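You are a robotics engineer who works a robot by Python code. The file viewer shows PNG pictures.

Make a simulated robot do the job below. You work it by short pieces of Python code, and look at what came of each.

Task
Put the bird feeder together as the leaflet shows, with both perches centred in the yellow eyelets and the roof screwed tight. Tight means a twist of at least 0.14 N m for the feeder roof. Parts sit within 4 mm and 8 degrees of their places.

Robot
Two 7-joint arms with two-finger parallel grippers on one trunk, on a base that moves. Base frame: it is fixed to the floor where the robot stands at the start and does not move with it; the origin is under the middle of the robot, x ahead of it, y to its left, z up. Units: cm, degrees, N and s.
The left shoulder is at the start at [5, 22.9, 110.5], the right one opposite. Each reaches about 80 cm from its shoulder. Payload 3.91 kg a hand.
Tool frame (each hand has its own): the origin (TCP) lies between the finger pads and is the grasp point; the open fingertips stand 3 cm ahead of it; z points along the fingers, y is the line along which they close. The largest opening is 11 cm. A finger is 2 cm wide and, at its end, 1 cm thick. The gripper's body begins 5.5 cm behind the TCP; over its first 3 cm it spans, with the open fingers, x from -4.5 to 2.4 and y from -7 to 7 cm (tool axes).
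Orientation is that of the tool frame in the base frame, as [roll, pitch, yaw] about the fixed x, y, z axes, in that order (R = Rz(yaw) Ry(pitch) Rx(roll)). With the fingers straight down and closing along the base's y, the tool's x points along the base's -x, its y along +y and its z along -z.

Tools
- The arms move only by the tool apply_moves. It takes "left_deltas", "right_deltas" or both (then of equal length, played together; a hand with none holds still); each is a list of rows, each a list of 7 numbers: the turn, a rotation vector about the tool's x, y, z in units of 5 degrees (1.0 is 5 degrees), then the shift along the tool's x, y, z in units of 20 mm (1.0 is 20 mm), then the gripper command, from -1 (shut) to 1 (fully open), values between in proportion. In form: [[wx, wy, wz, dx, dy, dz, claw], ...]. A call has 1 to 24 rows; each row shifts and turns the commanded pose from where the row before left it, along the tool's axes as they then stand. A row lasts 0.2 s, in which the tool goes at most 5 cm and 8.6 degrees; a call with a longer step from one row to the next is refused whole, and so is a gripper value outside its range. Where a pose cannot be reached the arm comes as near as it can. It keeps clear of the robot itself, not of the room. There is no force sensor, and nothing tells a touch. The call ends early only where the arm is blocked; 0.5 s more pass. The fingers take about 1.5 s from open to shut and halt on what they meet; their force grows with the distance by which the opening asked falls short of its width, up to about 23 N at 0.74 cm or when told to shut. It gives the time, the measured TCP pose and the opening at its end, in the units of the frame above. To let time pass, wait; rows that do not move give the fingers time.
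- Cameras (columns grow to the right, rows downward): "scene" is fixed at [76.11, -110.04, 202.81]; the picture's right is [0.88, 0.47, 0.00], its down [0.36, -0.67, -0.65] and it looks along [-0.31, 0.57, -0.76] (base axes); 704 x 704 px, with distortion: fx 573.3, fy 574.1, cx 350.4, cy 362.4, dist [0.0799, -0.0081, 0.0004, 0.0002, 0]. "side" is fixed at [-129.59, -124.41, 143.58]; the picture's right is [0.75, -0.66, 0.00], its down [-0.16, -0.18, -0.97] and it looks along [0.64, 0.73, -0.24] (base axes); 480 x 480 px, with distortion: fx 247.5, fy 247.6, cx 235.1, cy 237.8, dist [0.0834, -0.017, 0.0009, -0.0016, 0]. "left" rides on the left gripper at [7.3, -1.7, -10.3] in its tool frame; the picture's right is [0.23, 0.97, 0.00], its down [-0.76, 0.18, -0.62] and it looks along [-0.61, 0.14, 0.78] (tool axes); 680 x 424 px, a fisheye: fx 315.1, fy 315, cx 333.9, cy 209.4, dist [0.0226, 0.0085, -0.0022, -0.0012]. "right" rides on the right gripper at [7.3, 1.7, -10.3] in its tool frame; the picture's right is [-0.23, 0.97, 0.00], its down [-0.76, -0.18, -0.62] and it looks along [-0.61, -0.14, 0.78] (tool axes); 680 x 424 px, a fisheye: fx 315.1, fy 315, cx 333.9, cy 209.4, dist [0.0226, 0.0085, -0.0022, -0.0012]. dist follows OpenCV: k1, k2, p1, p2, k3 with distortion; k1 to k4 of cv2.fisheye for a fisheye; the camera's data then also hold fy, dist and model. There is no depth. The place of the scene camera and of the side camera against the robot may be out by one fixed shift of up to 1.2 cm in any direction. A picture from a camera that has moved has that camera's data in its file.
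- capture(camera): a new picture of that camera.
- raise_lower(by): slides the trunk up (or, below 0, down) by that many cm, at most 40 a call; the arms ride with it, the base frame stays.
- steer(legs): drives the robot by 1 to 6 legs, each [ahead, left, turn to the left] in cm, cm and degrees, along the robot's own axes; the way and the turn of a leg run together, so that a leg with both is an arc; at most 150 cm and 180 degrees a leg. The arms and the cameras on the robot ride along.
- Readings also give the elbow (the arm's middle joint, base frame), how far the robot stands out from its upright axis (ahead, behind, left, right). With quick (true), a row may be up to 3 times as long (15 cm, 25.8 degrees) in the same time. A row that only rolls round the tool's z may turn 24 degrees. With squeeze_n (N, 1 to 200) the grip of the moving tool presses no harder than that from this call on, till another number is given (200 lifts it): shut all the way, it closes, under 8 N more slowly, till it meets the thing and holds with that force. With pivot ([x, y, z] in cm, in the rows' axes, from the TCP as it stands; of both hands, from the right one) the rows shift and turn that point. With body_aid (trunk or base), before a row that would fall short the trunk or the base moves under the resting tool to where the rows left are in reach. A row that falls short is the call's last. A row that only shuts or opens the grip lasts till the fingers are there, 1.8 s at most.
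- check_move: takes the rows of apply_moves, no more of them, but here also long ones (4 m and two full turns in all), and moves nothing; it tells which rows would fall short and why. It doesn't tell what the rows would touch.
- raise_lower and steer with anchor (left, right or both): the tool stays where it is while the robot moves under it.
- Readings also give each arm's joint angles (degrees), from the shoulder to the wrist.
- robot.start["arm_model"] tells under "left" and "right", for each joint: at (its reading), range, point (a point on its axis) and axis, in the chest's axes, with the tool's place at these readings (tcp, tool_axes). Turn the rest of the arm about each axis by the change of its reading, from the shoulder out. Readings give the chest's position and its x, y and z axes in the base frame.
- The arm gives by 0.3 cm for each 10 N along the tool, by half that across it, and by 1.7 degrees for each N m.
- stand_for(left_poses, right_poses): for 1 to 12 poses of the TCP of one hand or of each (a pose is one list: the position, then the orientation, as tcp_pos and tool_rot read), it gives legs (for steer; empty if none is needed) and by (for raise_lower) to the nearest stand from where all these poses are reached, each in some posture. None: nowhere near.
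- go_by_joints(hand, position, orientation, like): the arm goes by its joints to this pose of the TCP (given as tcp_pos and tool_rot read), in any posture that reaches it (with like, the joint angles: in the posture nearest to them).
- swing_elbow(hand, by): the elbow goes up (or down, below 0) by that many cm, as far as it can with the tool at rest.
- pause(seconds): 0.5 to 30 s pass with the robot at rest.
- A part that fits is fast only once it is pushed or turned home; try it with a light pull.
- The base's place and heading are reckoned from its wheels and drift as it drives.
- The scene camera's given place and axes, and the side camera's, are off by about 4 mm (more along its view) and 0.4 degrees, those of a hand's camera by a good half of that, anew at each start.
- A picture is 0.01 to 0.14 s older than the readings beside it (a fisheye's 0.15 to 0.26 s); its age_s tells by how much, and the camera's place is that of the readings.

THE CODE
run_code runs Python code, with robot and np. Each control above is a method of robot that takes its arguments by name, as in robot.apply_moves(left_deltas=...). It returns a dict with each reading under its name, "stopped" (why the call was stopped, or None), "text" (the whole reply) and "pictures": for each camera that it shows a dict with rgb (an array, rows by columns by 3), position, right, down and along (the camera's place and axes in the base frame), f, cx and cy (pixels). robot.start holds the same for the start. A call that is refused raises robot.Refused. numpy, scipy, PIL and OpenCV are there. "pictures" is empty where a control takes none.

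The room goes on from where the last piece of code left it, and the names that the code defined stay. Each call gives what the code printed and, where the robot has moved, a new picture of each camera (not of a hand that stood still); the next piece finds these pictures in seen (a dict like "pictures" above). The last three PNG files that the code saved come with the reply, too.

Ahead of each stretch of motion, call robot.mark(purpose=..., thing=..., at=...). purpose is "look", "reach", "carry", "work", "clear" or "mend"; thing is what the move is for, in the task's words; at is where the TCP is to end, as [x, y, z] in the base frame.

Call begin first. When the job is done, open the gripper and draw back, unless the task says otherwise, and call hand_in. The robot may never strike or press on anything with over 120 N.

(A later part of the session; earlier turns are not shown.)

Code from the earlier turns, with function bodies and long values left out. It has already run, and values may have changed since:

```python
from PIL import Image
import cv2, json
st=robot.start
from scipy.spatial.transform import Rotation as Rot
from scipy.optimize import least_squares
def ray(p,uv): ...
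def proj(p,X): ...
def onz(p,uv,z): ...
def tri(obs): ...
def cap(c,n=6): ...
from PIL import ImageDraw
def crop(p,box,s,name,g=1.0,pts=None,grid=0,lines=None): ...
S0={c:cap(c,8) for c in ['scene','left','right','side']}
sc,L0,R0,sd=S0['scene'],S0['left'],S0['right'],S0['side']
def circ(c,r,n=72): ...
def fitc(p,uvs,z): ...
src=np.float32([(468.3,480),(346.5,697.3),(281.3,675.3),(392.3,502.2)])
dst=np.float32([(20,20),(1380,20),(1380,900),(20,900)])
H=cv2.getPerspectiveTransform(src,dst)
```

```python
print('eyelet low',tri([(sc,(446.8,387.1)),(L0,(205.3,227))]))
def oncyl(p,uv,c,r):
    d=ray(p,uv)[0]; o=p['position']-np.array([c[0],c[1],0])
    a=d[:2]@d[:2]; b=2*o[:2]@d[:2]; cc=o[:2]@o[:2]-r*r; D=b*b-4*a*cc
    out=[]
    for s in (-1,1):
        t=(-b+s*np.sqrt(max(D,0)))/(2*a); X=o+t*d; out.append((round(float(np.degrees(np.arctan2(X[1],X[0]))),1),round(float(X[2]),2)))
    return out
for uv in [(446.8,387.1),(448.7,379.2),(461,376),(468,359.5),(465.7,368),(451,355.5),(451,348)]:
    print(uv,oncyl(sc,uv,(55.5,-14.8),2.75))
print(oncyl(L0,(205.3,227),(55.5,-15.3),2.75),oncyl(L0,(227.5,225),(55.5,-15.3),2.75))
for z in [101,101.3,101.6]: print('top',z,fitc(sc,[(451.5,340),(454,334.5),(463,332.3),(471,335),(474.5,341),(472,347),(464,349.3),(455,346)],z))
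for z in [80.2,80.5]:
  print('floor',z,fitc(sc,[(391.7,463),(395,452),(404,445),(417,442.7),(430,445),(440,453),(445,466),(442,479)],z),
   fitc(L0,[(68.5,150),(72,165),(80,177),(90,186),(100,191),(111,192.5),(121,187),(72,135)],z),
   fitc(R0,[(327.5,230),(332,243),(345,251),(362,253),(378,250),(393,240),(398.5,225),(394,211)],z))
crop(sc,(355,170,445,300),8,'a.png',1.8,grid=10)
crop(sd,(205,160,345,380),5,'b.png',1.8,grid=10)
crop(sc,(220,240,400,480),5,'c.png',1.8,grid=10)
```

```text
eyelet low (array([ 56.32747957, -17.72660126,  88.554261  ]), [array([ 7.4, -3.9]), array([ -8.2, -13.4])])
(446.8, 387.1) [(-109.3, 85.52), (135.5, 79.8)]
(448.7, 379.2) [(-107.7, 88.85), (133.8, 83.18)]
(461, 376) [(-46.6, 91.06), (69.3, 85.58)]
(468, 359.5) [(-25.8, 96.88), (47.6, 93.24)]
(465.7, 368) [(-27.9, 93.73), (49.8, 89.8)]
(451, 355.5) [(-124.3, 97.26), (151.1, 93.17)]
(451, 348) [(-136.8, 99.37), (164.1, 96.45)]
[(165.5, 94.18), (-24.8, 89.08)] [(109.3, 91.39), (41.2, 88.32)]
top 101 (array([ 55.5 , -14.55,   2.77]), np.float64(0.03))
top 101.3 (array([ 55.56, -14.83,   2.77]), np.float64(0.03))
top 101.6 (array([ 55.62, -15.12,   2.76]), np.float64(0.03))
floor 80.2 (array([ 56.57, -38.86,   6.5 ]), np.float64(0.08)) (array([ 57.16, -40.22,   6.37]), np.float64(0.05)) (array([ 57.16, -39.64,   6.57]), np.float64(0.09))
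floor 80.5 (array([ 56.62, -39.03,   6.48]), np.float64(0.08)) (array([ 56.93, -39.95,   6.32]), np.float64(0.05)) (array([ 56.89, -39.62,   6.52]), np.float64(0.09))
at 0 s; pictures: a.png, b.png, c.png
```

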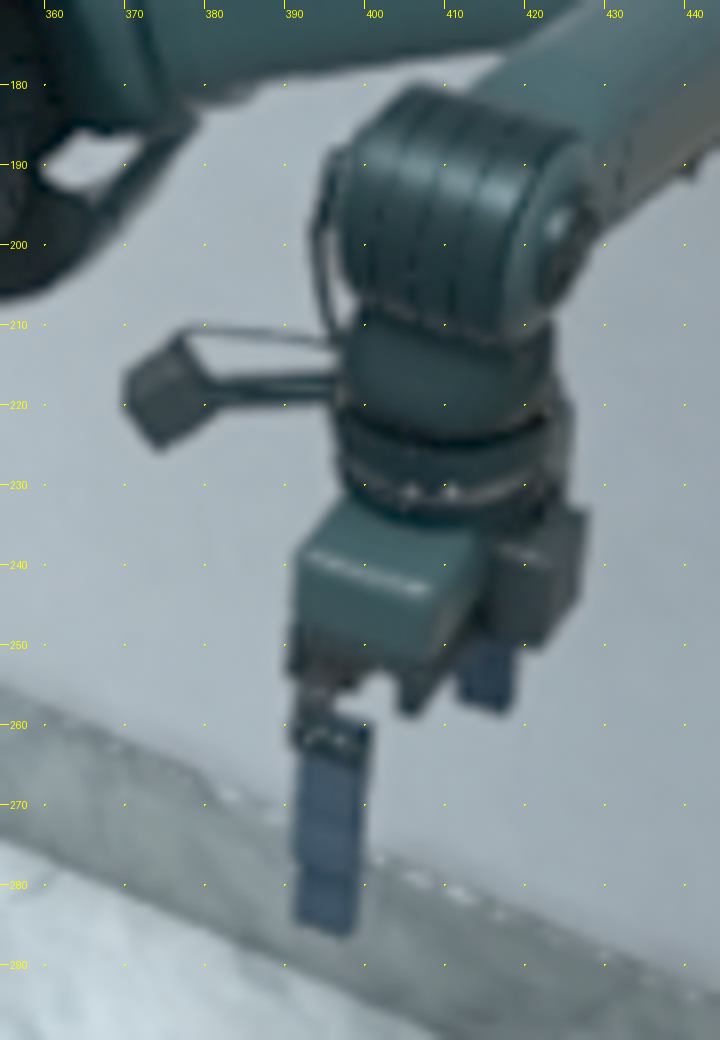

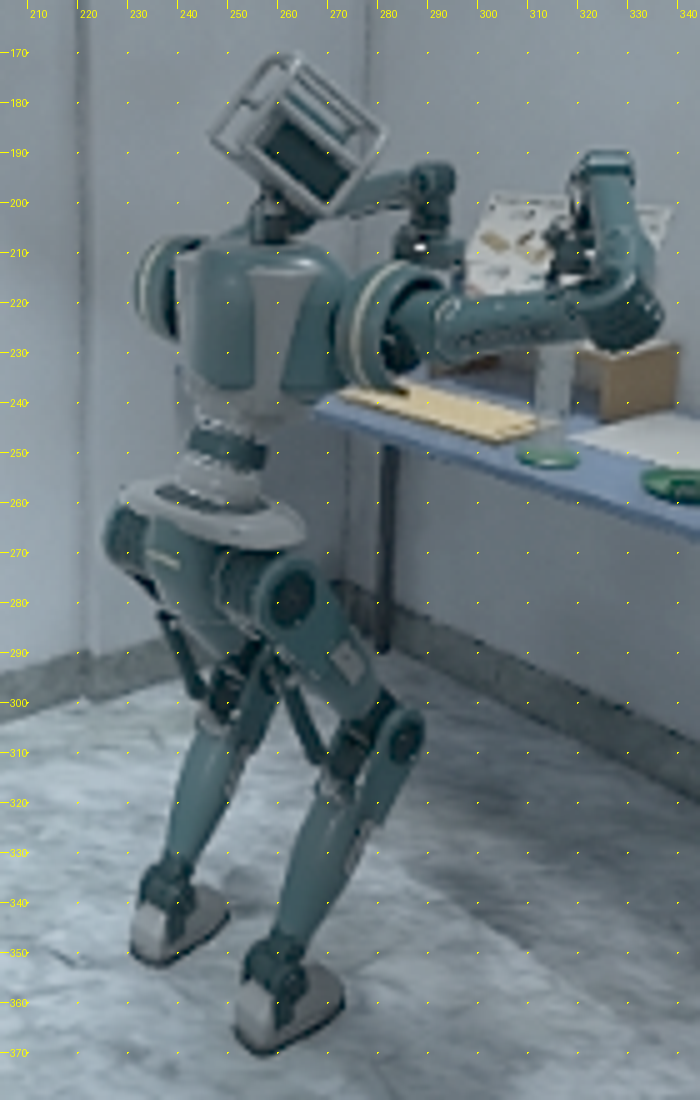

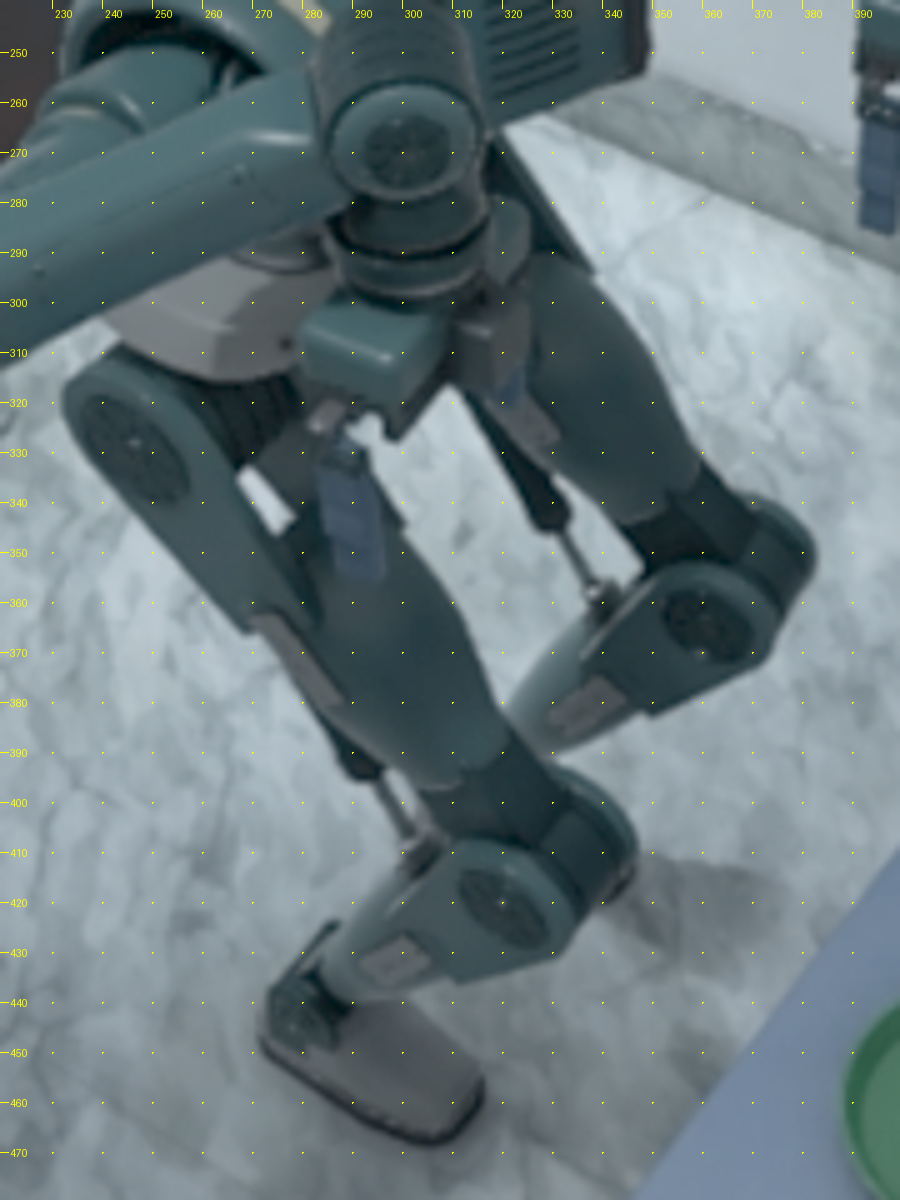

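```python
def Rm(rpy): return Rot.from_euler('xyz',rpy,degrees=True).as_matrix()
def rpy(R): return Rot.from_matrix(R).as_euler('xyz',degrees=True)
Rl=Rm(st['left_tool_rot']); pl=np.array(st['left_tcp_pos'])
def tool_on(p,uv,R,t,axis,val):
    d=ray(p,uv)@R; o=(p['position']-t)@R
    return np.round(o+d*((val-o[axis])/d[:,axis])[:,None],2)
print('rail edge on z=-5.5',tool_on(L0,[(128,220),(540,287)],Rl,pl,2,-5.5))
print('rail low on x=2.4',tool_on(L0,[(128,220),(540,287),(97,292),(560,345),(48,400),(588,415)],Rl,pl,0,2.4))
print('tips',tool_on(L0,[(210,119),(224,122),(447,170),(436,190)],Rl,pl,2,3))
print('chest front',tri([(sc,(349.5,254)),(sd,(272,235))]))
print('knee',tri([(sc,(320,418)),(sd,(285.5,306.5))]),'hip',tri([(sc,(246.5,328)),(sd,(263,278))]))
AM=st['arm_model']
def fk(h,q):
    m=AM[h]; T=np.eye(4); pts=[]
    for i in range(7):
        a=np.array(m['axis'][i]);a=a/np.linalg.norm(a); p=np.array(m['point'][i])
        pts.append(T[:3,:3]@p+T[:3,3])
        R=Rot.from_rotvec(a*np.radians(q[i]-m['at'][i])).as_matrix()
        A=np.eye(4);A[:3,:3]=R;A[:3,3]=p-R@p; T=T@A
    return T[:3,:3]@np.array(m['tcp'])+T[:3,3],T[:3,:3]@np.array(m['tool_axes']).T,np.array(pts)
for h in AM:
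    p,R,pts=fk(h,AM[h]['at']); print(h,np.linalg.norm(pts[3]-pts[1]),np.linalg.norm(pts[5]-pts[3]),np.linalg.norm(p-pts[5]))
    print(max(np.linalg.norm(fk(h,[0,0,0,e,0,0,0])[2][5]-pts[1]) for e in range(2,40)))
Image.fromarray((255*(L0['rgb']/255)**(1/1.8)).astype(np.uint8)).resize((1360,848),Image.BICUBIC).save('a.png')
```

```text
rail edge on z=-5.5 [[ 2.26 -5.55 -5.5 ]
 [ 2.17  5.67 -5.5 ]]
rail low on x=2.4 [[ 2.4  -5.45 -5.63]
 [ 2.4   5.34 -5.71]
 [ 2.4  -5.16 -7.6 ]
 [ 2.4   5.05 -7.62]
 [ 2.4  -5.13 -9.79]
 [ 2.4   5.1  -9.54]]
tips [[ 0.99 -6.31  3.  ]
 [ 0.95 -5.61  3.  ]
 [ 0.87  5.59  3.  ]
 [-0.43  5.53  3.  ]]
chest front (array([1.64722855e+01, 3.14658793e-02, 9.97951319e+01]), [array([-0.4,  6.4]), array([-1.3, -1.8])])
knee (array([ 15.03792679, -18.11580768,  45.06306599]), [array([-0.2,  1.2]), array([-0.4, -0.4])]) hip (array([-10.21427146, -17.08640898,  75.1914729 ]), [array([-0.1,  0.3]), array([-0.1, -0.1])])
left 31.06441050462732 30.07075988398032 19.000002631578763
61.13475655317848
right 31.061624233127286 30.066127120066525 19.0
61.12691126498084
at 0 s; pictures: a.png
```

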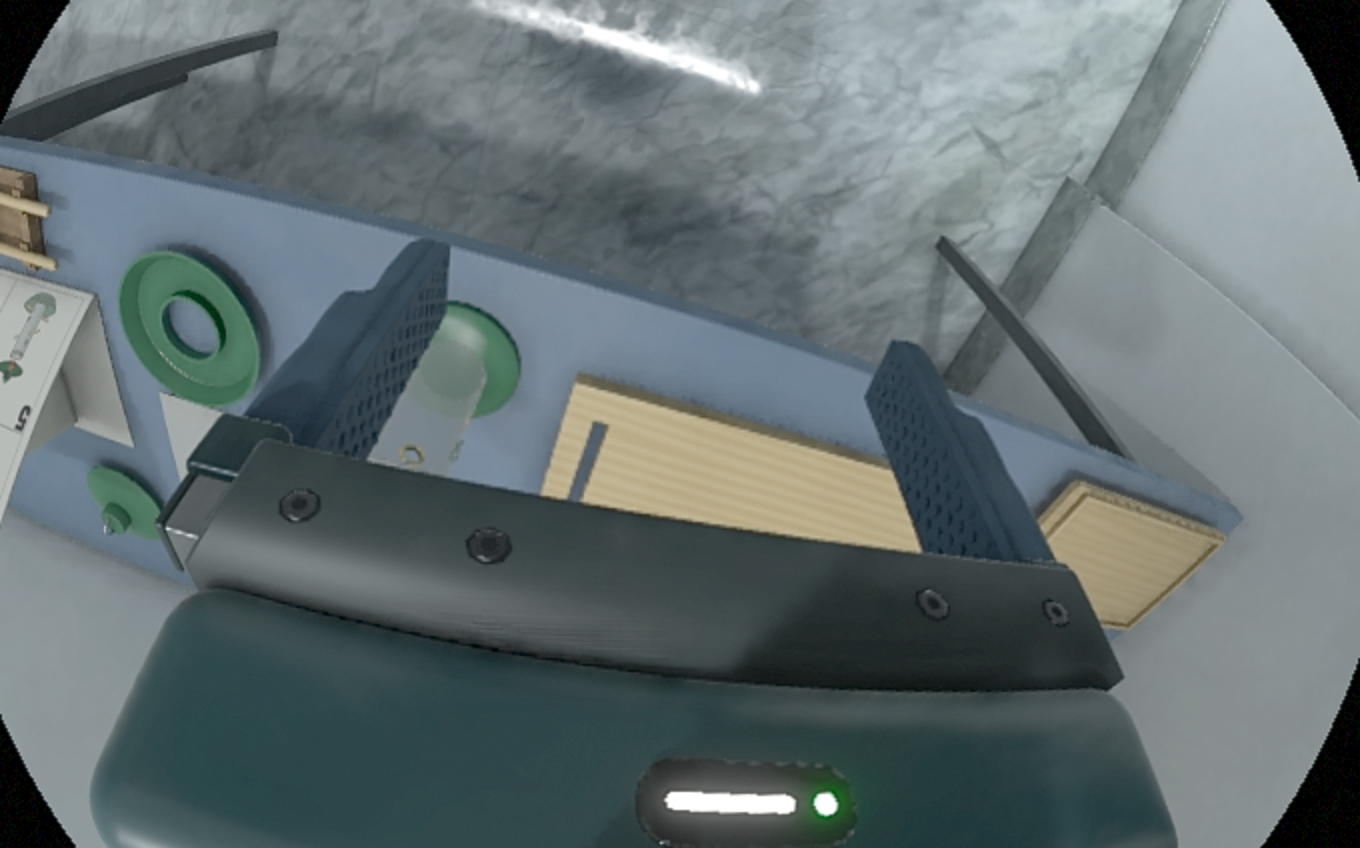

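```python
def az(a,e=0): a=np.radians(a);e=np.radians(e); return np.array([np.cos(a)*np.cos(e),np.sin(a)*np.cos(e),np.sin(e)])
def RZX(z,x):
    z=np.array(z,float);z/=np.linalg.norm(z);x=np.array(x,float);x-=z*(x@z);x/=np.linalg.norm(x); return np.c_[x,np.cross(z,x),z]
def Rz(a): return Rot.from_euler('z',a,degrees=True).as_matrix()
def ik(h,p,R,q0,w=0.02):
    lo,hi=np.array(AM[h]['range']).T
    def f(q):
        P,Q,_=fk(h,q); return np.r_[P-p,Rot.from_matrix(Q@R.T).as_rotvec()*30,w*(q-q0)/10]
    r=least_squares(f,np.clip(q0,lo+.5,hi-.5),bounds=(lo,hi),max_nfev=60); return r.x,np.linalg.norm(r.fun[:6])
def best_ik(h,p,R,base,zt,n=10):
    B=Rz(base[2]); o=np.array([base[0],base[1],zt]); pc=B.T@(p-o); Rc=B.T@R
    lo,hi=np.array(AM[h]['range']).T; rng=np.random.default_rng(0); out=[]
    for i in range(n):
        q0=np.array([40,45,0,80,0,50,0.])+rng.normal(size=7)*[30,25,35,15,60,30,90]
        q,e=ik(h,pc,Rc,q0)
        if e<.3:
            pts=fk(h,q)[2]; out.append((np.min(np.minimum(q-lo,hi-q)),q,B@pts[3]+o))
    out.sort(key=lambda t:-t[0]); return out
def Rtray(psi,t=24): return RZX(az(psi+180,-(90-t)),az(psi-90))
TU=np.array([55.5,-15.1,80.])
poses={
'traypick':('right',np.array([56.7,-39.4,83.8])+8.2*az(-135),Rtray(-135)),
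'traytop':('right',TU+[0,0,27]+8.2*az(-100),Rtray(-100)),
'traylow':('right',TU+[0,0,5]+8.2*az(-100),Rtray(-100)),
'p1pick':('right',np.array([44.5,-68.5,83.5]),RZX(az(83,-25),[0,0,1])),
'p1start':('right',TU+[0,0,6.2]-20*az(71),RZX(az(71,-25),[0,0,1])),
'p1end':('right',TU+[0,0,6.2]-8*az(71),RZX(az(71,-25),[0,0,1])),
'p2pick':('right',np.array([49.8,-68,84.5]),RZX([0,0,-1],az(83))),
'p2start':('right',TU+[0,0,15.2]-19*az(161),RZX([0,0,-1],az(161))),
'p2end':('right',TU+[0,0,15.2]-7*az(161),RZX([0,0,-1],az(161))),
'roof':('right',np.array([83.5,-57.3,86.5]),RZX([0,0,-1],az(180))),
'screw':('right',TU+[0,0,27],RZX([0,0,-1],az(180))),
'hold':('left',TU+[0,0,10.7]+1.2*az(116),RZX(az(-64),[0,0,1])),
'prehold':('left',TU+[0,0,12]+14*az(116),RZX(az(-64),[0,0,1])),
}
import time
t=time.time()
for base,zt in [((25,-20,0),120)]:
  for k,(h,p,R) in poses.items():
    o=best_ik(h,p,R,base,zt,8)
    print(k,len(o))
    for m,q,e in o[:2]: print('    ',round(m),np.round(q),np.round(e))
print(time.time()-t)
print(robot.stand_for(left_poses=[list(p)+list(rpy(R)) for k,(h,p,R) in poses.items() if h=='left'],right_poses=[list(p)+list(rpy(R)) for k,(h,p,R) in poses.items() if h=='right']))
```

```text
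traypick 8
     6 [-31.  17.  12. 138.  37. -89.  52.] [ 16. -52.  94.]
     6 [  -3.   83.  -46.  138. -144.   43.  -69.] [ 31. -73. 115.]
traytop 7
     7 [ 74.  34. -64. 137.  85. -89. 109.] [ 56. -59. 113.]
     7 [ 77.  35. -67. 137.  86. -85. 110.] [ 56. -59. 115.]
traylow 7
     18 [  9.  22. -44. 126.  34. -93.  68.] [ 36. -53.  91.]
     18 [ 47.  38. -85. 126.  48. -68.  96.] [ 49. -61. 103.]
p1pick 7
     21 [ -45.   71.    6.   68.  -32.   89. -138.] [ 25. -72. 112.]
     20 [ -41.   62.   16.   68.  -46.   95. -130.] [ 22. -71. 108.]
p1start 7
     15 [-30.  63. -23. 129. 106. -22.  98.] [ 24. -70. 106.]
     15 [-37.  51. -11. 129. -84.  34. -77.] [ 20. -67. 103.]
p1end 7
     18 [ -5.  43. -45. 126.  56. -29. 145.] [ 29. -63.  96.]
     18 [   4.   48.  -55.  126. -130.   23.  -24.] [ 33. -65.  98.]
p2pick 8
     29 [-13. 109. -40. 115.  86. -34. 120.] [ 34. -73. 128.]
     29 [  7. 104. -54. 115.  82. -42. 118.] [ 30. -73. 126.]
p2start 4
     34 [ 88.  13. -98.  81. -90.  81. -93.] [ 61. -48. 119.]
     22 [ 77.  13. -82.  81.  76. -93.  86.] [ 60. -48. 113.]
p2end 6
     34 [  91.   11. -101.  102.  -92.   79.  -70.] [ 61. -47. 120.]
     34 [ 89.  11. -99. 102. -93.  81. -70.] [ 61. -47. 119.]
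roof 8
     31 [ 64.  36. -64.  48.  68. -84.   8.] [ 54. -60. 109.]
     25 [ 58.  33. -45.  48.  53. -90.   5.] [ 53. -58. 107.]
screw 5
     30 [106.   7. -92. 110. -75.  84. -78.] [ 60. -45. 128.]
     29 [105.   7. -91. 110. 104. -86. 102.] [ 60. -45. 128.]
hold 8
     23 [ -12.   46.  -39.  121.  -31.   18. -125.] [27. 24. 98.]
     23 [-23.  32. -22. 121. -66.  32. -98.] [21. 19. 95.]
prehold 8
     20 [ -45.   25.   11.  124.  -58.   59. -101.] [12. 16. 99.]
     20 [ -44.   23.   12.  124.  -60.   61. -100.] [12. 15. 98.]
17.584532499313354
solution.py:74: UserWarning: Gimbal lock detected. Setting third angle to zero since it is not possible to uniquely determine all angles.
{'stopped': None, 'text': 'legs: [[15.0, -22.5, 0.0], [0.0, 0.0, 30.0]]\nby: 10.0', 'legs': [[15.0, -22.5, 0.0], [0.0, 0.0, 30.0]], 'by': 10.0, 'pictures': {}}
at 0 s; pictures: scene, side
```

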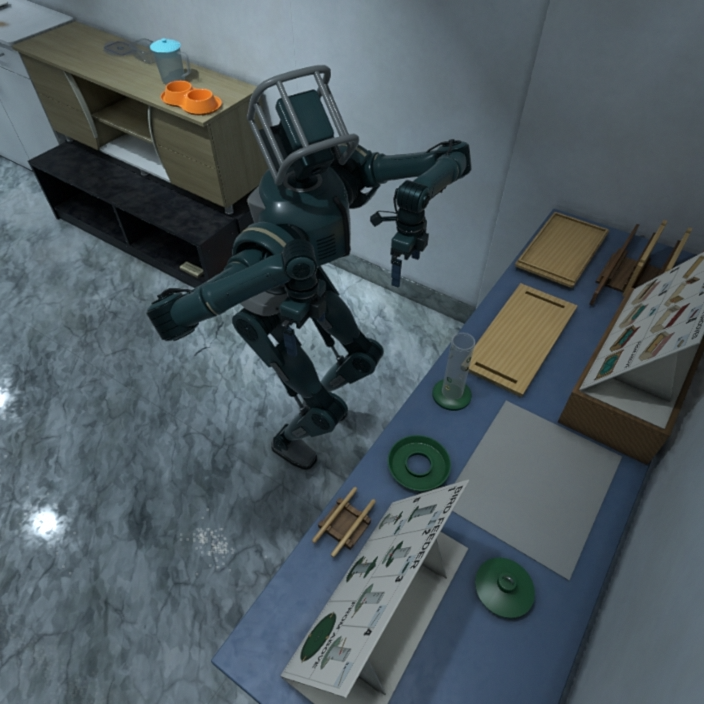

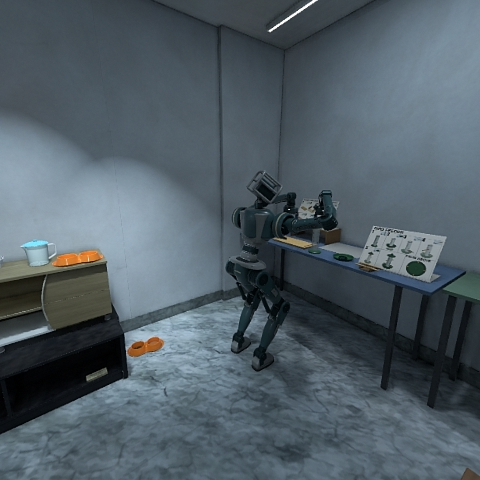

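```python
import warnings; warnings.filterwarnings('ignore')
def rel_rows(p0,R0,wps,g=1):
    rows=[]
    for p,R in wps:
        rows.append(list(np.degrees(Rot.from_matrix(R0.T@R).as_rotvec())/5)+list(R0.T@(np.array(p)-p0)/2)+[g]); p0,R0=np.array(p),R
    return [[float(x) for x in r] for r in rows]
last=st
def pose(h,r=None):
    r=r or last; return np.array(r[h+'_tcp_pos'],float),Rm(r[h+'_tool_rot'])
def chk(h,wps,base=None,zt=None):
    if base is not None:
        B=Rz(base[2]); o=np.array([base[0],base[1],zt]); c=np.array(last['chest position']); C=np.array(last['chest axes']).T
        wps=[(C@B.T@(np.array(p)-o)+c,C@B.T@R) for p,R in wps]
    r=robot.check_move(**{h+'_deltas':rel_rows(*pose(h),wps)}); return r
g=lambda k:poses[k][1:]
up=lambda k,d:(poses[k][1]+[0,0,d],poses[k][2])
seq=[up('traypick',5),g('traypick'),up('traypick',10),g('traytop'),g('traylow'),up('p1pick',10),g('p1pick'),up('p1pick',5),g('p1start'),g('p1end'),g('p1start'),up('p2pick',8),g('p2pick'),up('p2pick',12),g('p2start'),g('p2end')]
for base,zt in [((10,-22,0),110.5),((14,-22,0),116),((6,-20,0),110.5)]:
    print(base,zt)
    r=chk('right',seq,base,zt); print(r['text'])
    r=chk('left',[g('prehold'),g('hold')],base,zt); print(r['text'])
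print(r.keys())
```

```text
(10, -22, 0) 110.5
right hand would fall short: row 4, 5, 6, 9, 10, 11, 15, 16 (row 4: joint 1, 2 at its end (1 is at the shoulder); short by 2.9 cm and 4.0 degrees; another posture of the arm reaches the last pose; with body_aid the robot looks for a place from which the rows are in reach)
every row is in reach
(14, -22, 0) 116
right hand would fall short: row 4, 5, 6 (row 4: the arm would meet the other arm; short by 8.8 cm and 12.0 degrees; another posture of the arm reaches the last pose; with body_aid the robot looks for a place from which the rows are in reach)
every row is in reach
(6, -20, 0) 110.5
right hand would fall short: row 4, 5, 6, 7, 10, 11, 15, 16 (row 4: joint 1, 2 at its end (1 is at the shoulder); short by 2.9 cm and 4.0 degrees; another posture of the arm reaches the last pose; with body_aid the robot looks for a place from which the rows are in reach)
every row is in reach
dict_keys(['stopped', 'text', 'every row is in reach', 'pictures'])
at 0 s; pictures: scene, side
```

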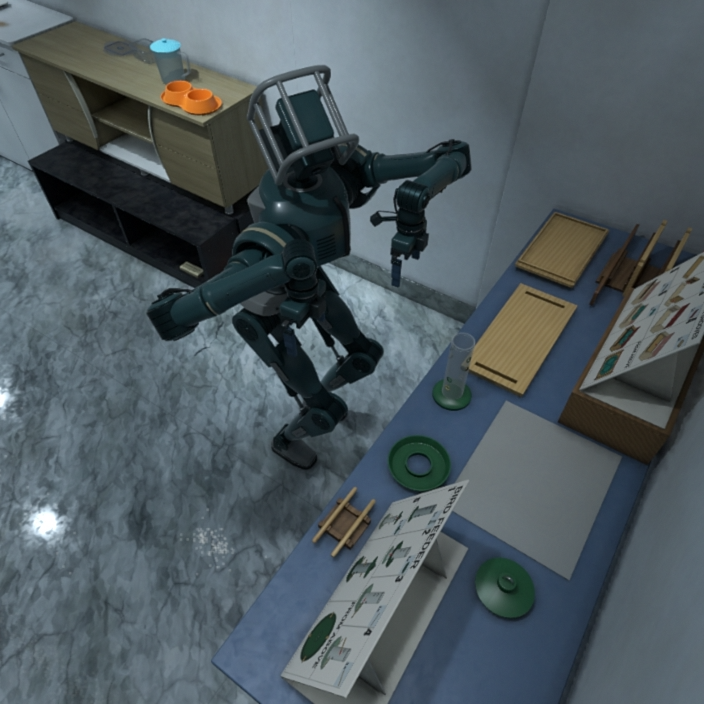

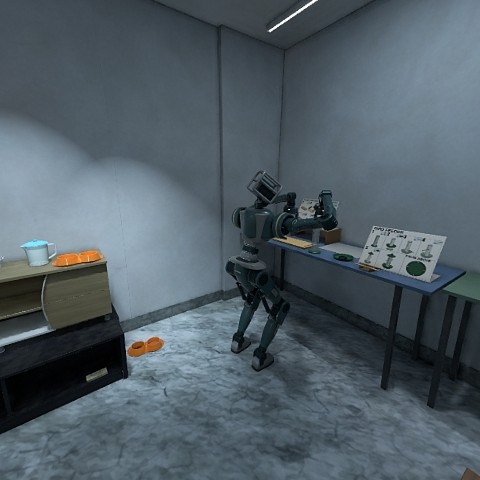

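```python
def tob(wps,base,zt):
    if base is None: return wps
    B=Rz(base[2]); o=np.array([base[0],base[1],zt]); c=np.array(last['chest position']); C=np.array(last['chest axes']).T
    return [(C@B.T@(np.array(p)-o)+c,C@B.T@R) for p,R in wps]
def chk2(wl,wr,base=None,zt=None):
    wl=wl+[wl[-1]]*(len(wr)-len(wl))
    return robot.check_move(left_deltas=rel_rows(*pose('left'),tob(wl,base,zt)),right_deltas=rel_rows(*pose('right'),tob(wr,base,zt)))['text']
for base,zt in [((10,-22,0),116),((10,-22,0),122),((14,-22,0),116),((14,-22,0),122),((12,-26,0),118),((12,-24,10),118)]:
    print(base,zt,chk2([g('prehold')],seq,base,zt))
```

```text
(10, -22, 0) 116 right hand would fall short: row 4, 5, 6, 7, 9, 10, 11, 15, 16 (row 4: joint 1, 2 at its end (1 is at the shoulder); short by 2.7 cm and 4.0 degrees; another posture of the arm reaches the last pose; with body_aid the robot looks for a place from which the rows are in reach)
(10, -22, 0) 122 right hand would fall short: row 2, 4, 5, 6, 7, 8, 9, 10, 11, 12, 15, 16 (row 2: joint 1 at its end (1 is at the shoulder); short by 2.5 cm and 0.0 degrees; another posture of the arm reaches the last pose; with body_aid the robot looks for a place from which the rows are in reach)
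(14, -22, 0) 116 right hand would fall short: row 4, 5, 6 (row 4: joint 1, 2 at its end (1 is at the shoulder); short by 1.0 cm and 1.0 degrees; another posture of the arm reaches the last pose; with body_aid the robot looks for a place from which the rows are in reach)
(14, -22, 0) 122 every row is in reach
(12, -26, 0) 118 right hand would fall short: row 4, 5, 6, 7, 9, 10, 11, 12, 15, 16 (row 4: joint 1, 2 at its end (1 is at the shoulder); short by 7.2 cm and 10.0 degrees; another posture of the arm reaches the last pose; with body_aid the robot looks for a place from which the rows are in reach)
(12, -24, 10) 118 every row is in reach
at 0 s; pictures: scene, side
```

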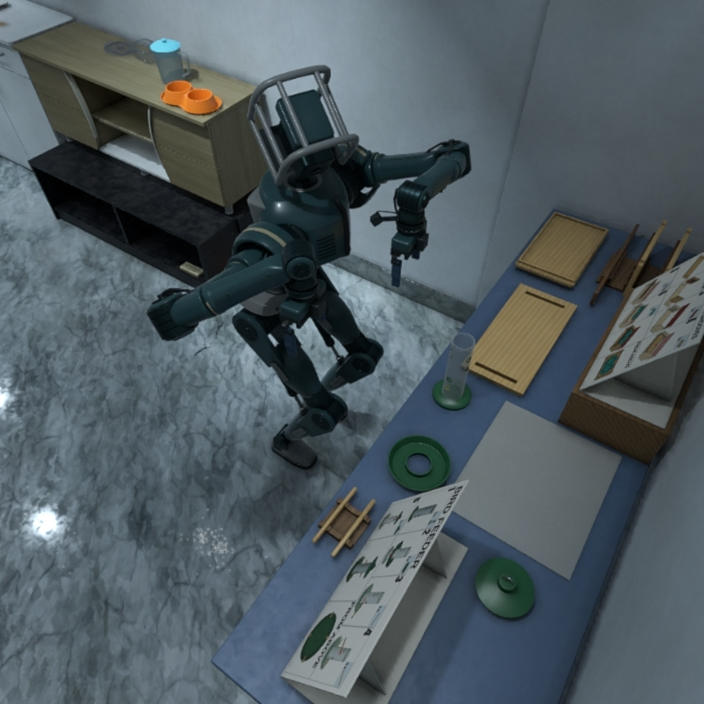

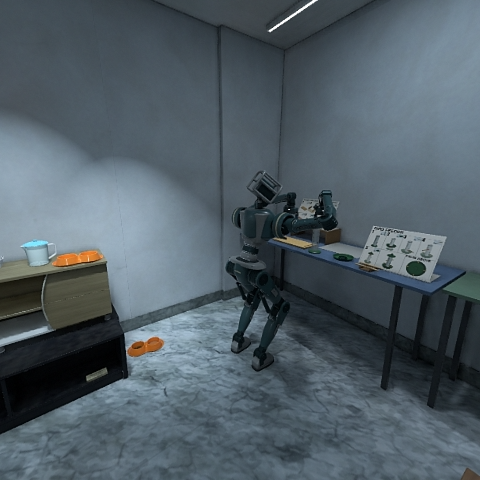

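```python
TR=np.array([56.7,-39.4,80.])
def mkseq(ps1,ps2):
    a=(TR+[0,0,3.8]+8.2*az(ps1),Rtray(ps1))
    U=lambda w,d:(w[0]+[0,0,d],w[1])
    s1=[U(a,5),a,U(a,10),(TU+[0,0,27]+8.2*az(ps2),Rtray(ps2)),(TU+[0,0,5]+8.2*az(ps2),Rtray(ps2)),(TU+[0,0,12]+16*az(ps2),Rtray(ps2)),up('p1pick',6),g('p1pick'),up('p1pick',5),g('p1start'),g('p1end'),g('p1start'),up('p2pick',8),g('p2pick'),up('p2pick',12),g('p2start'),g('p2end'),(np.array([78,-40,100.]),g('roof')[1]),g('roof'),(np.array([72,-35,108.]),g('roof')[1]),g('screw')]
    return s1
for base,zt in [((18,-25,15),122),((16,-25,20),122),((16,-28,25),122),((20,-24,10),124),((20,-22,10),120),((15,-22.5,30),120.5)]:
  for ps in [(-135,-100),(-160,-120)]:
    try: print(base,zt,ps,chk2([g('prehold')],mkseq(*ps),base,zt)[:190])
    except Exception as e: print(e)
```

```text
row 20 goes too far
row 20 goes too far
row 20 goes too far
row 20 goes too far
row 20 goes too far
row 20 goes too far
row 20 goes too far
row 20 goes too far
row 20 goes too far
row 20 goes too far
row 20 goes too far
row 20 goes too far
at 0 s; pictures: scene, side
```

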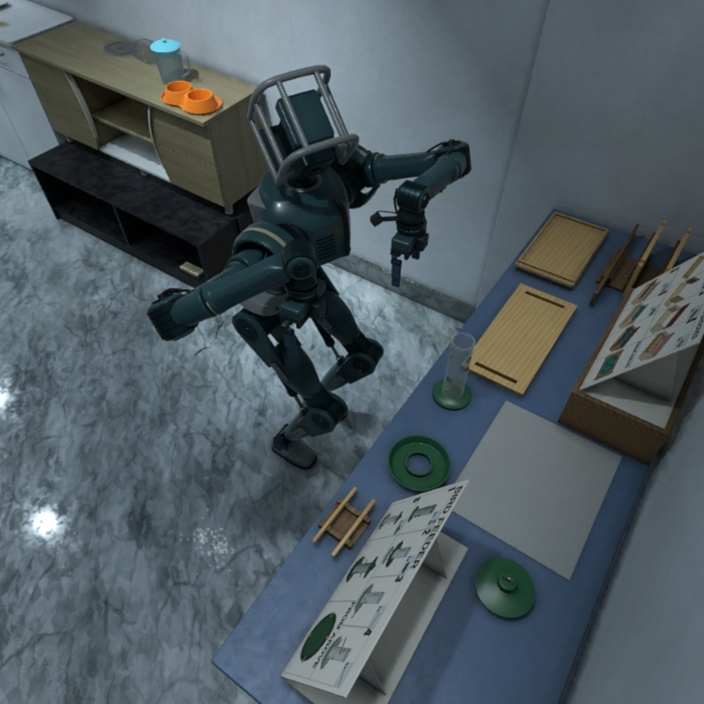

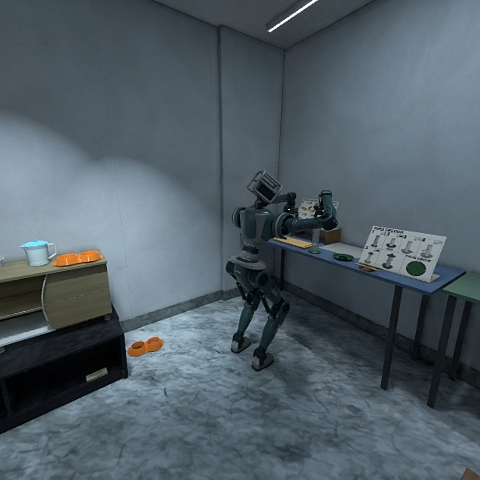

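```python
for base,zt in [((18,-25,15),122),((16,-25,20),122),((16,-28,25),122),((20,-24,10),124),((20,-22,10),120),((15,-22.5,30),120.5)]:
  for ps in [(-135,-100),(-160,-120)]:
    s=mkseq(*ps)[:19]
    try: print(base,zt,ps,chk2([g('prehold')],s,base,zt)[:190])
    except Exception as e: print(e)
```

```text
(18, -25, 15) 122 (-135, -100) right hand would fall short: row 1, 3, 4, 5, 16, 17, 18, 19 (row 1: joint 4 at its end (1 is at the shoulder); short by 18.0 cm and 32.0 degrees; another posture of the arm reaches the last 
(18, -25, 15) 122 (-160, -120) right hand would fall short: row 1, 2, 3, 4, 5, 6, 7, 16, 17, 18, 19 (row 1: joint 4 at its end (1 is at the shoulder); short by 23.4 cm and 55.0 degrees; another posture of the arm reaches 
(16, -25, 20) 122 (-135, -100) right hand would fall short: row 1, 3, 4, 5, 10, 11, 12, 13, 16, 17, 18, 19 (row 1: joint 4 at its end (1 is at the shoulder); short by 16.5 cm and 32.0 degrees; another posture of the arm r
(16, -25, 20) 122 (-160, -120) right hand would fall short: row 1, 2, 3, 4, 5, 6, 7, 16, 17, 18, 19 (row 1: joint 4 at its end (1 is at the shoulder); short by 22.4 cm and 56.0 degrees; another posture of the arm reaches 
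(16, -28, 25) 122 (-135, -100) right hand would fall short: row 1, 2, 3, 4, 10, 11, 12, 13 (row 1: joint 4 at its end (1 is at the shoulder); short by 19.5 cm and 40.0 degrees; another posture of the arm reaches the last 
(16, -28, 25) 122 (-160, -120) right hand would fall short: row 1, 2, 3, 4, 5, 6, 7, 10, 11, 12, 13 (row 1: joint 4 at its end (1 is at the shoulder); short by 23.3 cm and 61.0 degrees; another posture of the arm reaches 
(20, -24, 10) 124 (-135, -100) right hand would fall short: row 1, 3, 4, 5 (row 1: joint 4 at its end (1 is at the shoulder); short by 20.0 cm and 31.0 degrees; another posture of the arm reaches the last pose; with body_
(20, -24, 10) 124 (-160, -120) right hand would fall short: row 1, 2, 3, 4, 5, 6, 7 (row 1: joint 4 at its end (1 is at the shoulder); short by 25.5 cm and 53.0 degrees; another posture of the arm reaches the last pose; w
(20, -22, 10) 120 (-135, -100) right hand would fall short: row 1, 3, 4, 5, 16, 17, 18, 19 (row 1: joint 4 at its end (1 is at the shoulder); short by 15.8 cm and 27.0 degrees; another posture of the arm reaches the last 
(20, -22, 10) 120 (-160, -120) right hand would fall short: row 1, 2, 3, 4, 5, 6, 7, 16, 17, 18, 19 (row 1: joint 4 at its end (1 is at the shoulder); short by 21.6 cm and 51.0 degrees; another posture of the arm reaches 
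(15, -22.5, 30) 120.5 (-135, -100) right hand would fall short: row 1, 2, 3, 4, 5, 10, 11, 12, 13 (row 1: joint 4 at its end (1 is at the shoulder); short by 17.0 cm and 39.0 degrees; another posture of the arm reaches the la
(15, -22.5, 30) 120.5 (-160, -120) right hand would fall short: row 1, 2, 3, 4, 5, 6, 7, 10, 11, 12, 13 (row 1: joint 4 at its end (1 is at the shoulder); short by 21.3 cm and 63.0 degrees; another posture of the arm reaches
at 0 s; pictures: scene, side
```

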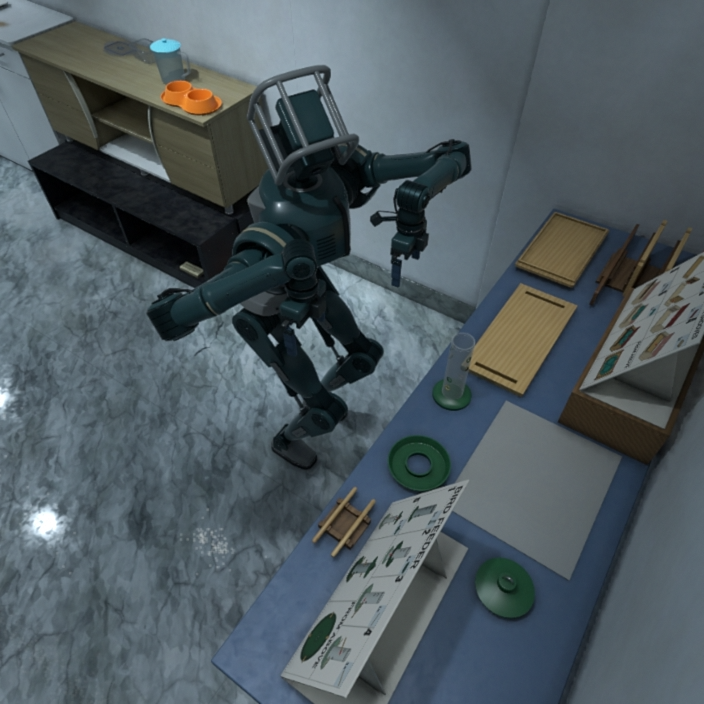

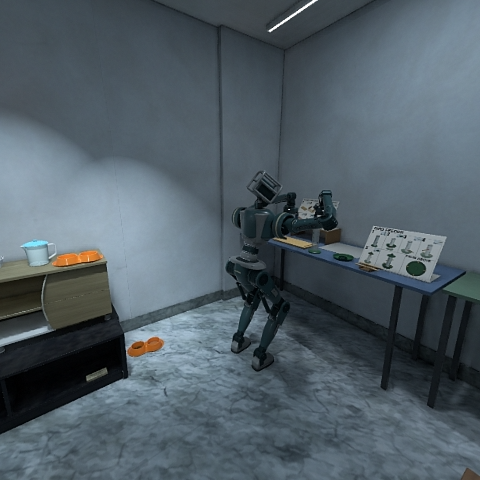

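```python
for base,zt in [((13,-21,5),120)]:
  for k,(h,p,R) in poses.items():
    o=best_ik(h,p,R,base,zt,10)
    o=[x for x in o if x[1][5]>-10]
    print(k,len(o))
    for m,q,e in o[:2]: print('    ',round(m),np.round(q),np.round(e))
  print(chk2([g('prehold')],seq,base,zt))
  print(chk2([g('prehold')],seq,(13,-22,5),122))
  print(chk2([g('prehold')],seq,(12,-22,8),120))
```

```text
traypick 3
     21 [ -10.   52.  -11.  123. -130.   70.  -98.] [ 21. -68. 101.]
     21 [  11.   72.  -43.  123. -126.   52.  -82.] [ 26. -72. 110.]
traytop 2
     27 [ 73.  36. -62. 117. -95.  88. -89.] [ 47. -58. 113.]
     27 [ 79.  39. -69. 117. -92.  82. -88.] [ 47. -59. 116.]
traylow 2
     36 [  37.   32.  -59.  108. -125.   76. -106.] [ 38. -57.  99.]
     36 [  52.   37.  -77.  108. -118.   64.  -99.] [ 42. -59. 104.]
p1pick 7
     28 [  17.   79.  -68.   56.  -10.   87. -142.] [ 25. -73. 113.]
     28 [   9.   79.  -58.   56.  -13.   87. -140.] [ 25. -73. 113.]
p1start 8
     27 [-10.  56. -25. 117. -77.  31. -70.] [ 21. -69. 102.]
     27 [-17.  42. -10. 117. -88.  46. -67.] [ 17. -64.  97.]
p1end 8
     33 [   1.   28.  -28.  111. -111.   45.  -49.] [ 23. -57.  92.]
     33 [  31.   50.  -71.  111. -110.   14.  -26.] [ 34. -65. 102.]
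p2pick 4
     43 [ 16.  89. -46. 101. -97.  60. -65.] [ 25. -74. 119.]
     43 [ 42.  89. -72. 101. -97.  60. -65.] [ 25. -74. 119.]
p2start 2
     27 [  86.    4.  -96.   43.  -88.   83. -116.] [ 51. -41. 118.]
     0 [  62.  -23.   11.   43.  159.  105. -146.] [ 45. -29. 108.]
p2end 2
     34 [  90.   11. -100.   78.  -88.   80.  -89.] [ 51. -45. 120.]
     34 [ 89.  11. -99.  78. -90.  81. -89.] [ 51. -45. 119.]
roof 0
screw 2
     24 [100.  11. -91.  90. -80.  91. -96.] [ 51. -45. 125.]
     20 [ 96.  11. -86.  90. -84.  95. -95.] [ 51. -45. 123.]
hold 9
     44 [  19.   39.  -52.  100.  -32.   25. -111.] [24. 21. 97.]
     44 [  7.  29. -34. 100. -61.  35. -91.] [20. 17. 93.]
prehold 7
     37 [  -3.   53.  -29.  107.  -29.   39. -112.] [ 15.  26. 100.]
     37 [-10.  39. -12. 107. -52.  49. -95.] [12. 21. 96.]
every row is in reach
every row is in reach
every row is in reach
at 0 s; pictures: scene, side
```

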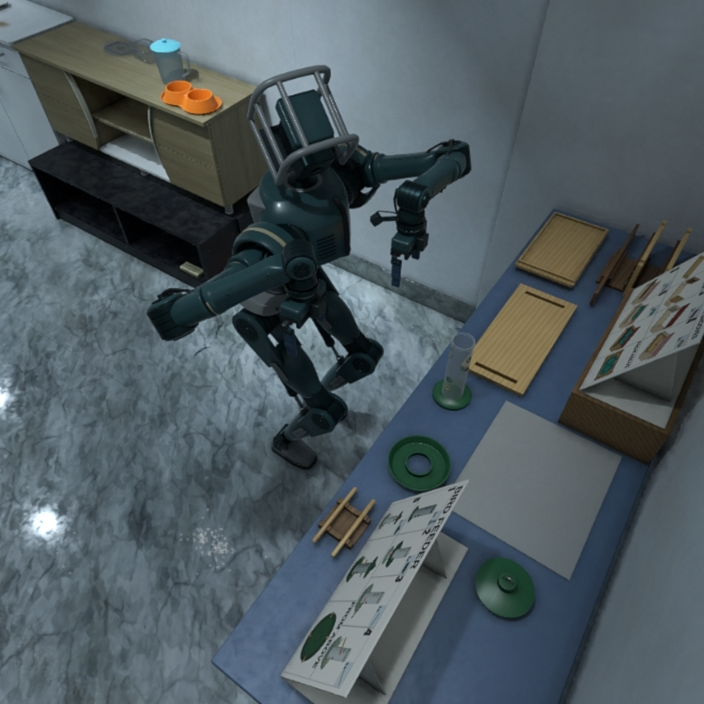

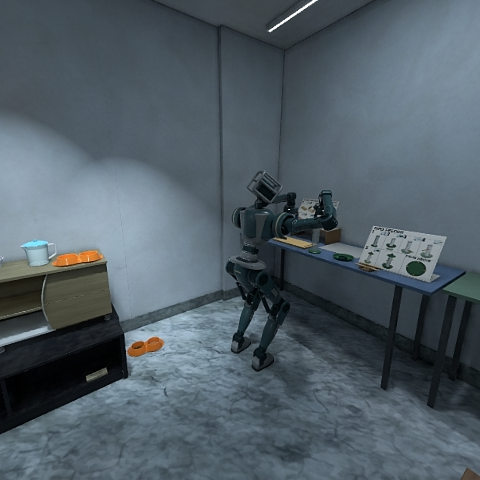

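```python
robot.mark(purpose='reach',thing='feeder tray',at=[50.9,-45.2,83.8])
r=robot.raise_lower(by=9.5)
last=robot.steer(legs=[[12.1,-21.4,5.3]])
print(last['text'])
```

```text
time_s: 4.3
left_tcp_pos: [48.17, -21.08, 118.25]
left_tool_rot: [179.9, 0.0, -174.6]
left_opening: 11.0
left_joint angles: [108.9, 8.4, -78.1, 96.2, -69.4, 101.9, -88.0]
left_elbow: [44.78, 7.89, 130.21]
right_tcp_pos: [42.45, -55.8, 121.63]
right_tool_rot: [-180.0, 0.0, -174.6]
right_opening: 10.98
right_joint angles: [25.2, 103.1, 12.3, 122.2, -57.3, 113.6, -142.3]
right_elbow: [21.66, -73.16, 127.48]
trunk travel left (down, up): [-42.0, 8.3]
robot x, y, heading: [13.03, -20.63, 5.4]
stands out: [40.9, 29.5, 30.9, 59.9]
chest position: [13.01, -20.59, 119.93]
chest axes: [[0.9957, 0.0932, 0.0004], [-0.0932, 0.9957, -0.0005], [-0.0005, 0.0005, 1.0]]
at 4 s; pictures: scene, right, left, side
```

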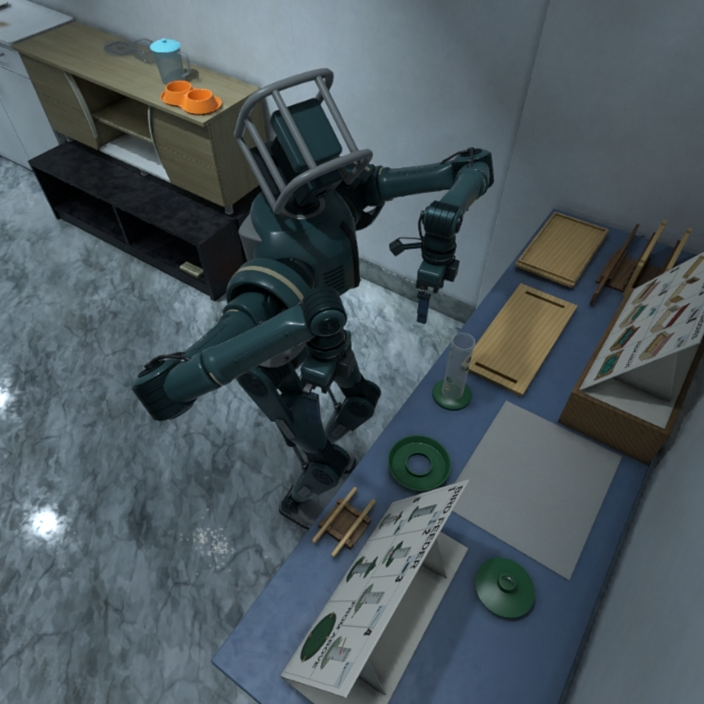

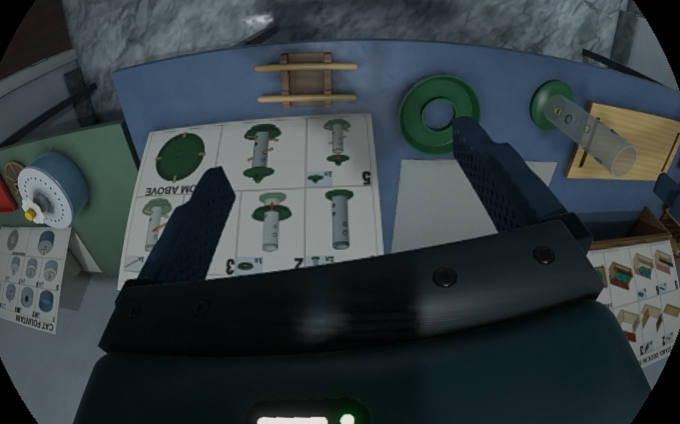

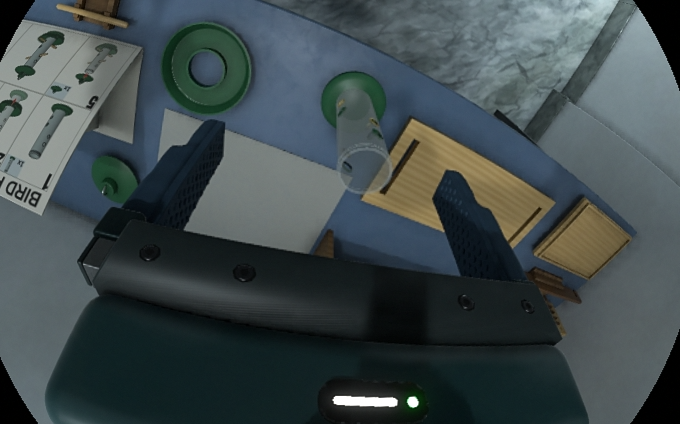

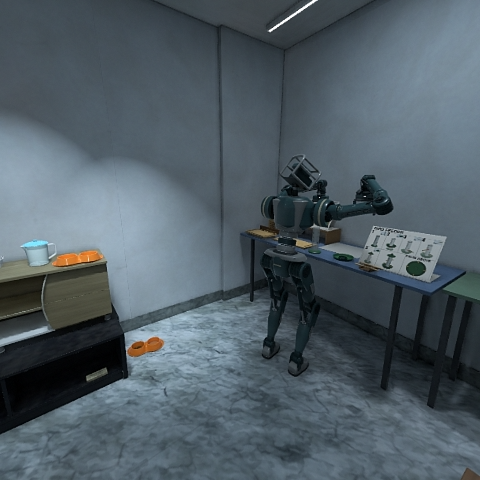

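```python
L1=cap('left',8);R1=cap('right',8); st1=last
im=Image.fromarray((255*(R1['rgb']/255)**(1/1.3)).astype(np.uint8)).crop((115,40,395,290)).rotate(180).resize((1400,1250),Image.BICUBIC); im.save('a.png')
crop(R1,(520,70,650,190),9,'b.png',1.4,grid=10)
crop(L1,(305,60,410,205),8,'c.png',1.4,grid=10)
```

```text
at 4 s; pictures: a.png, b.png, c.png
```

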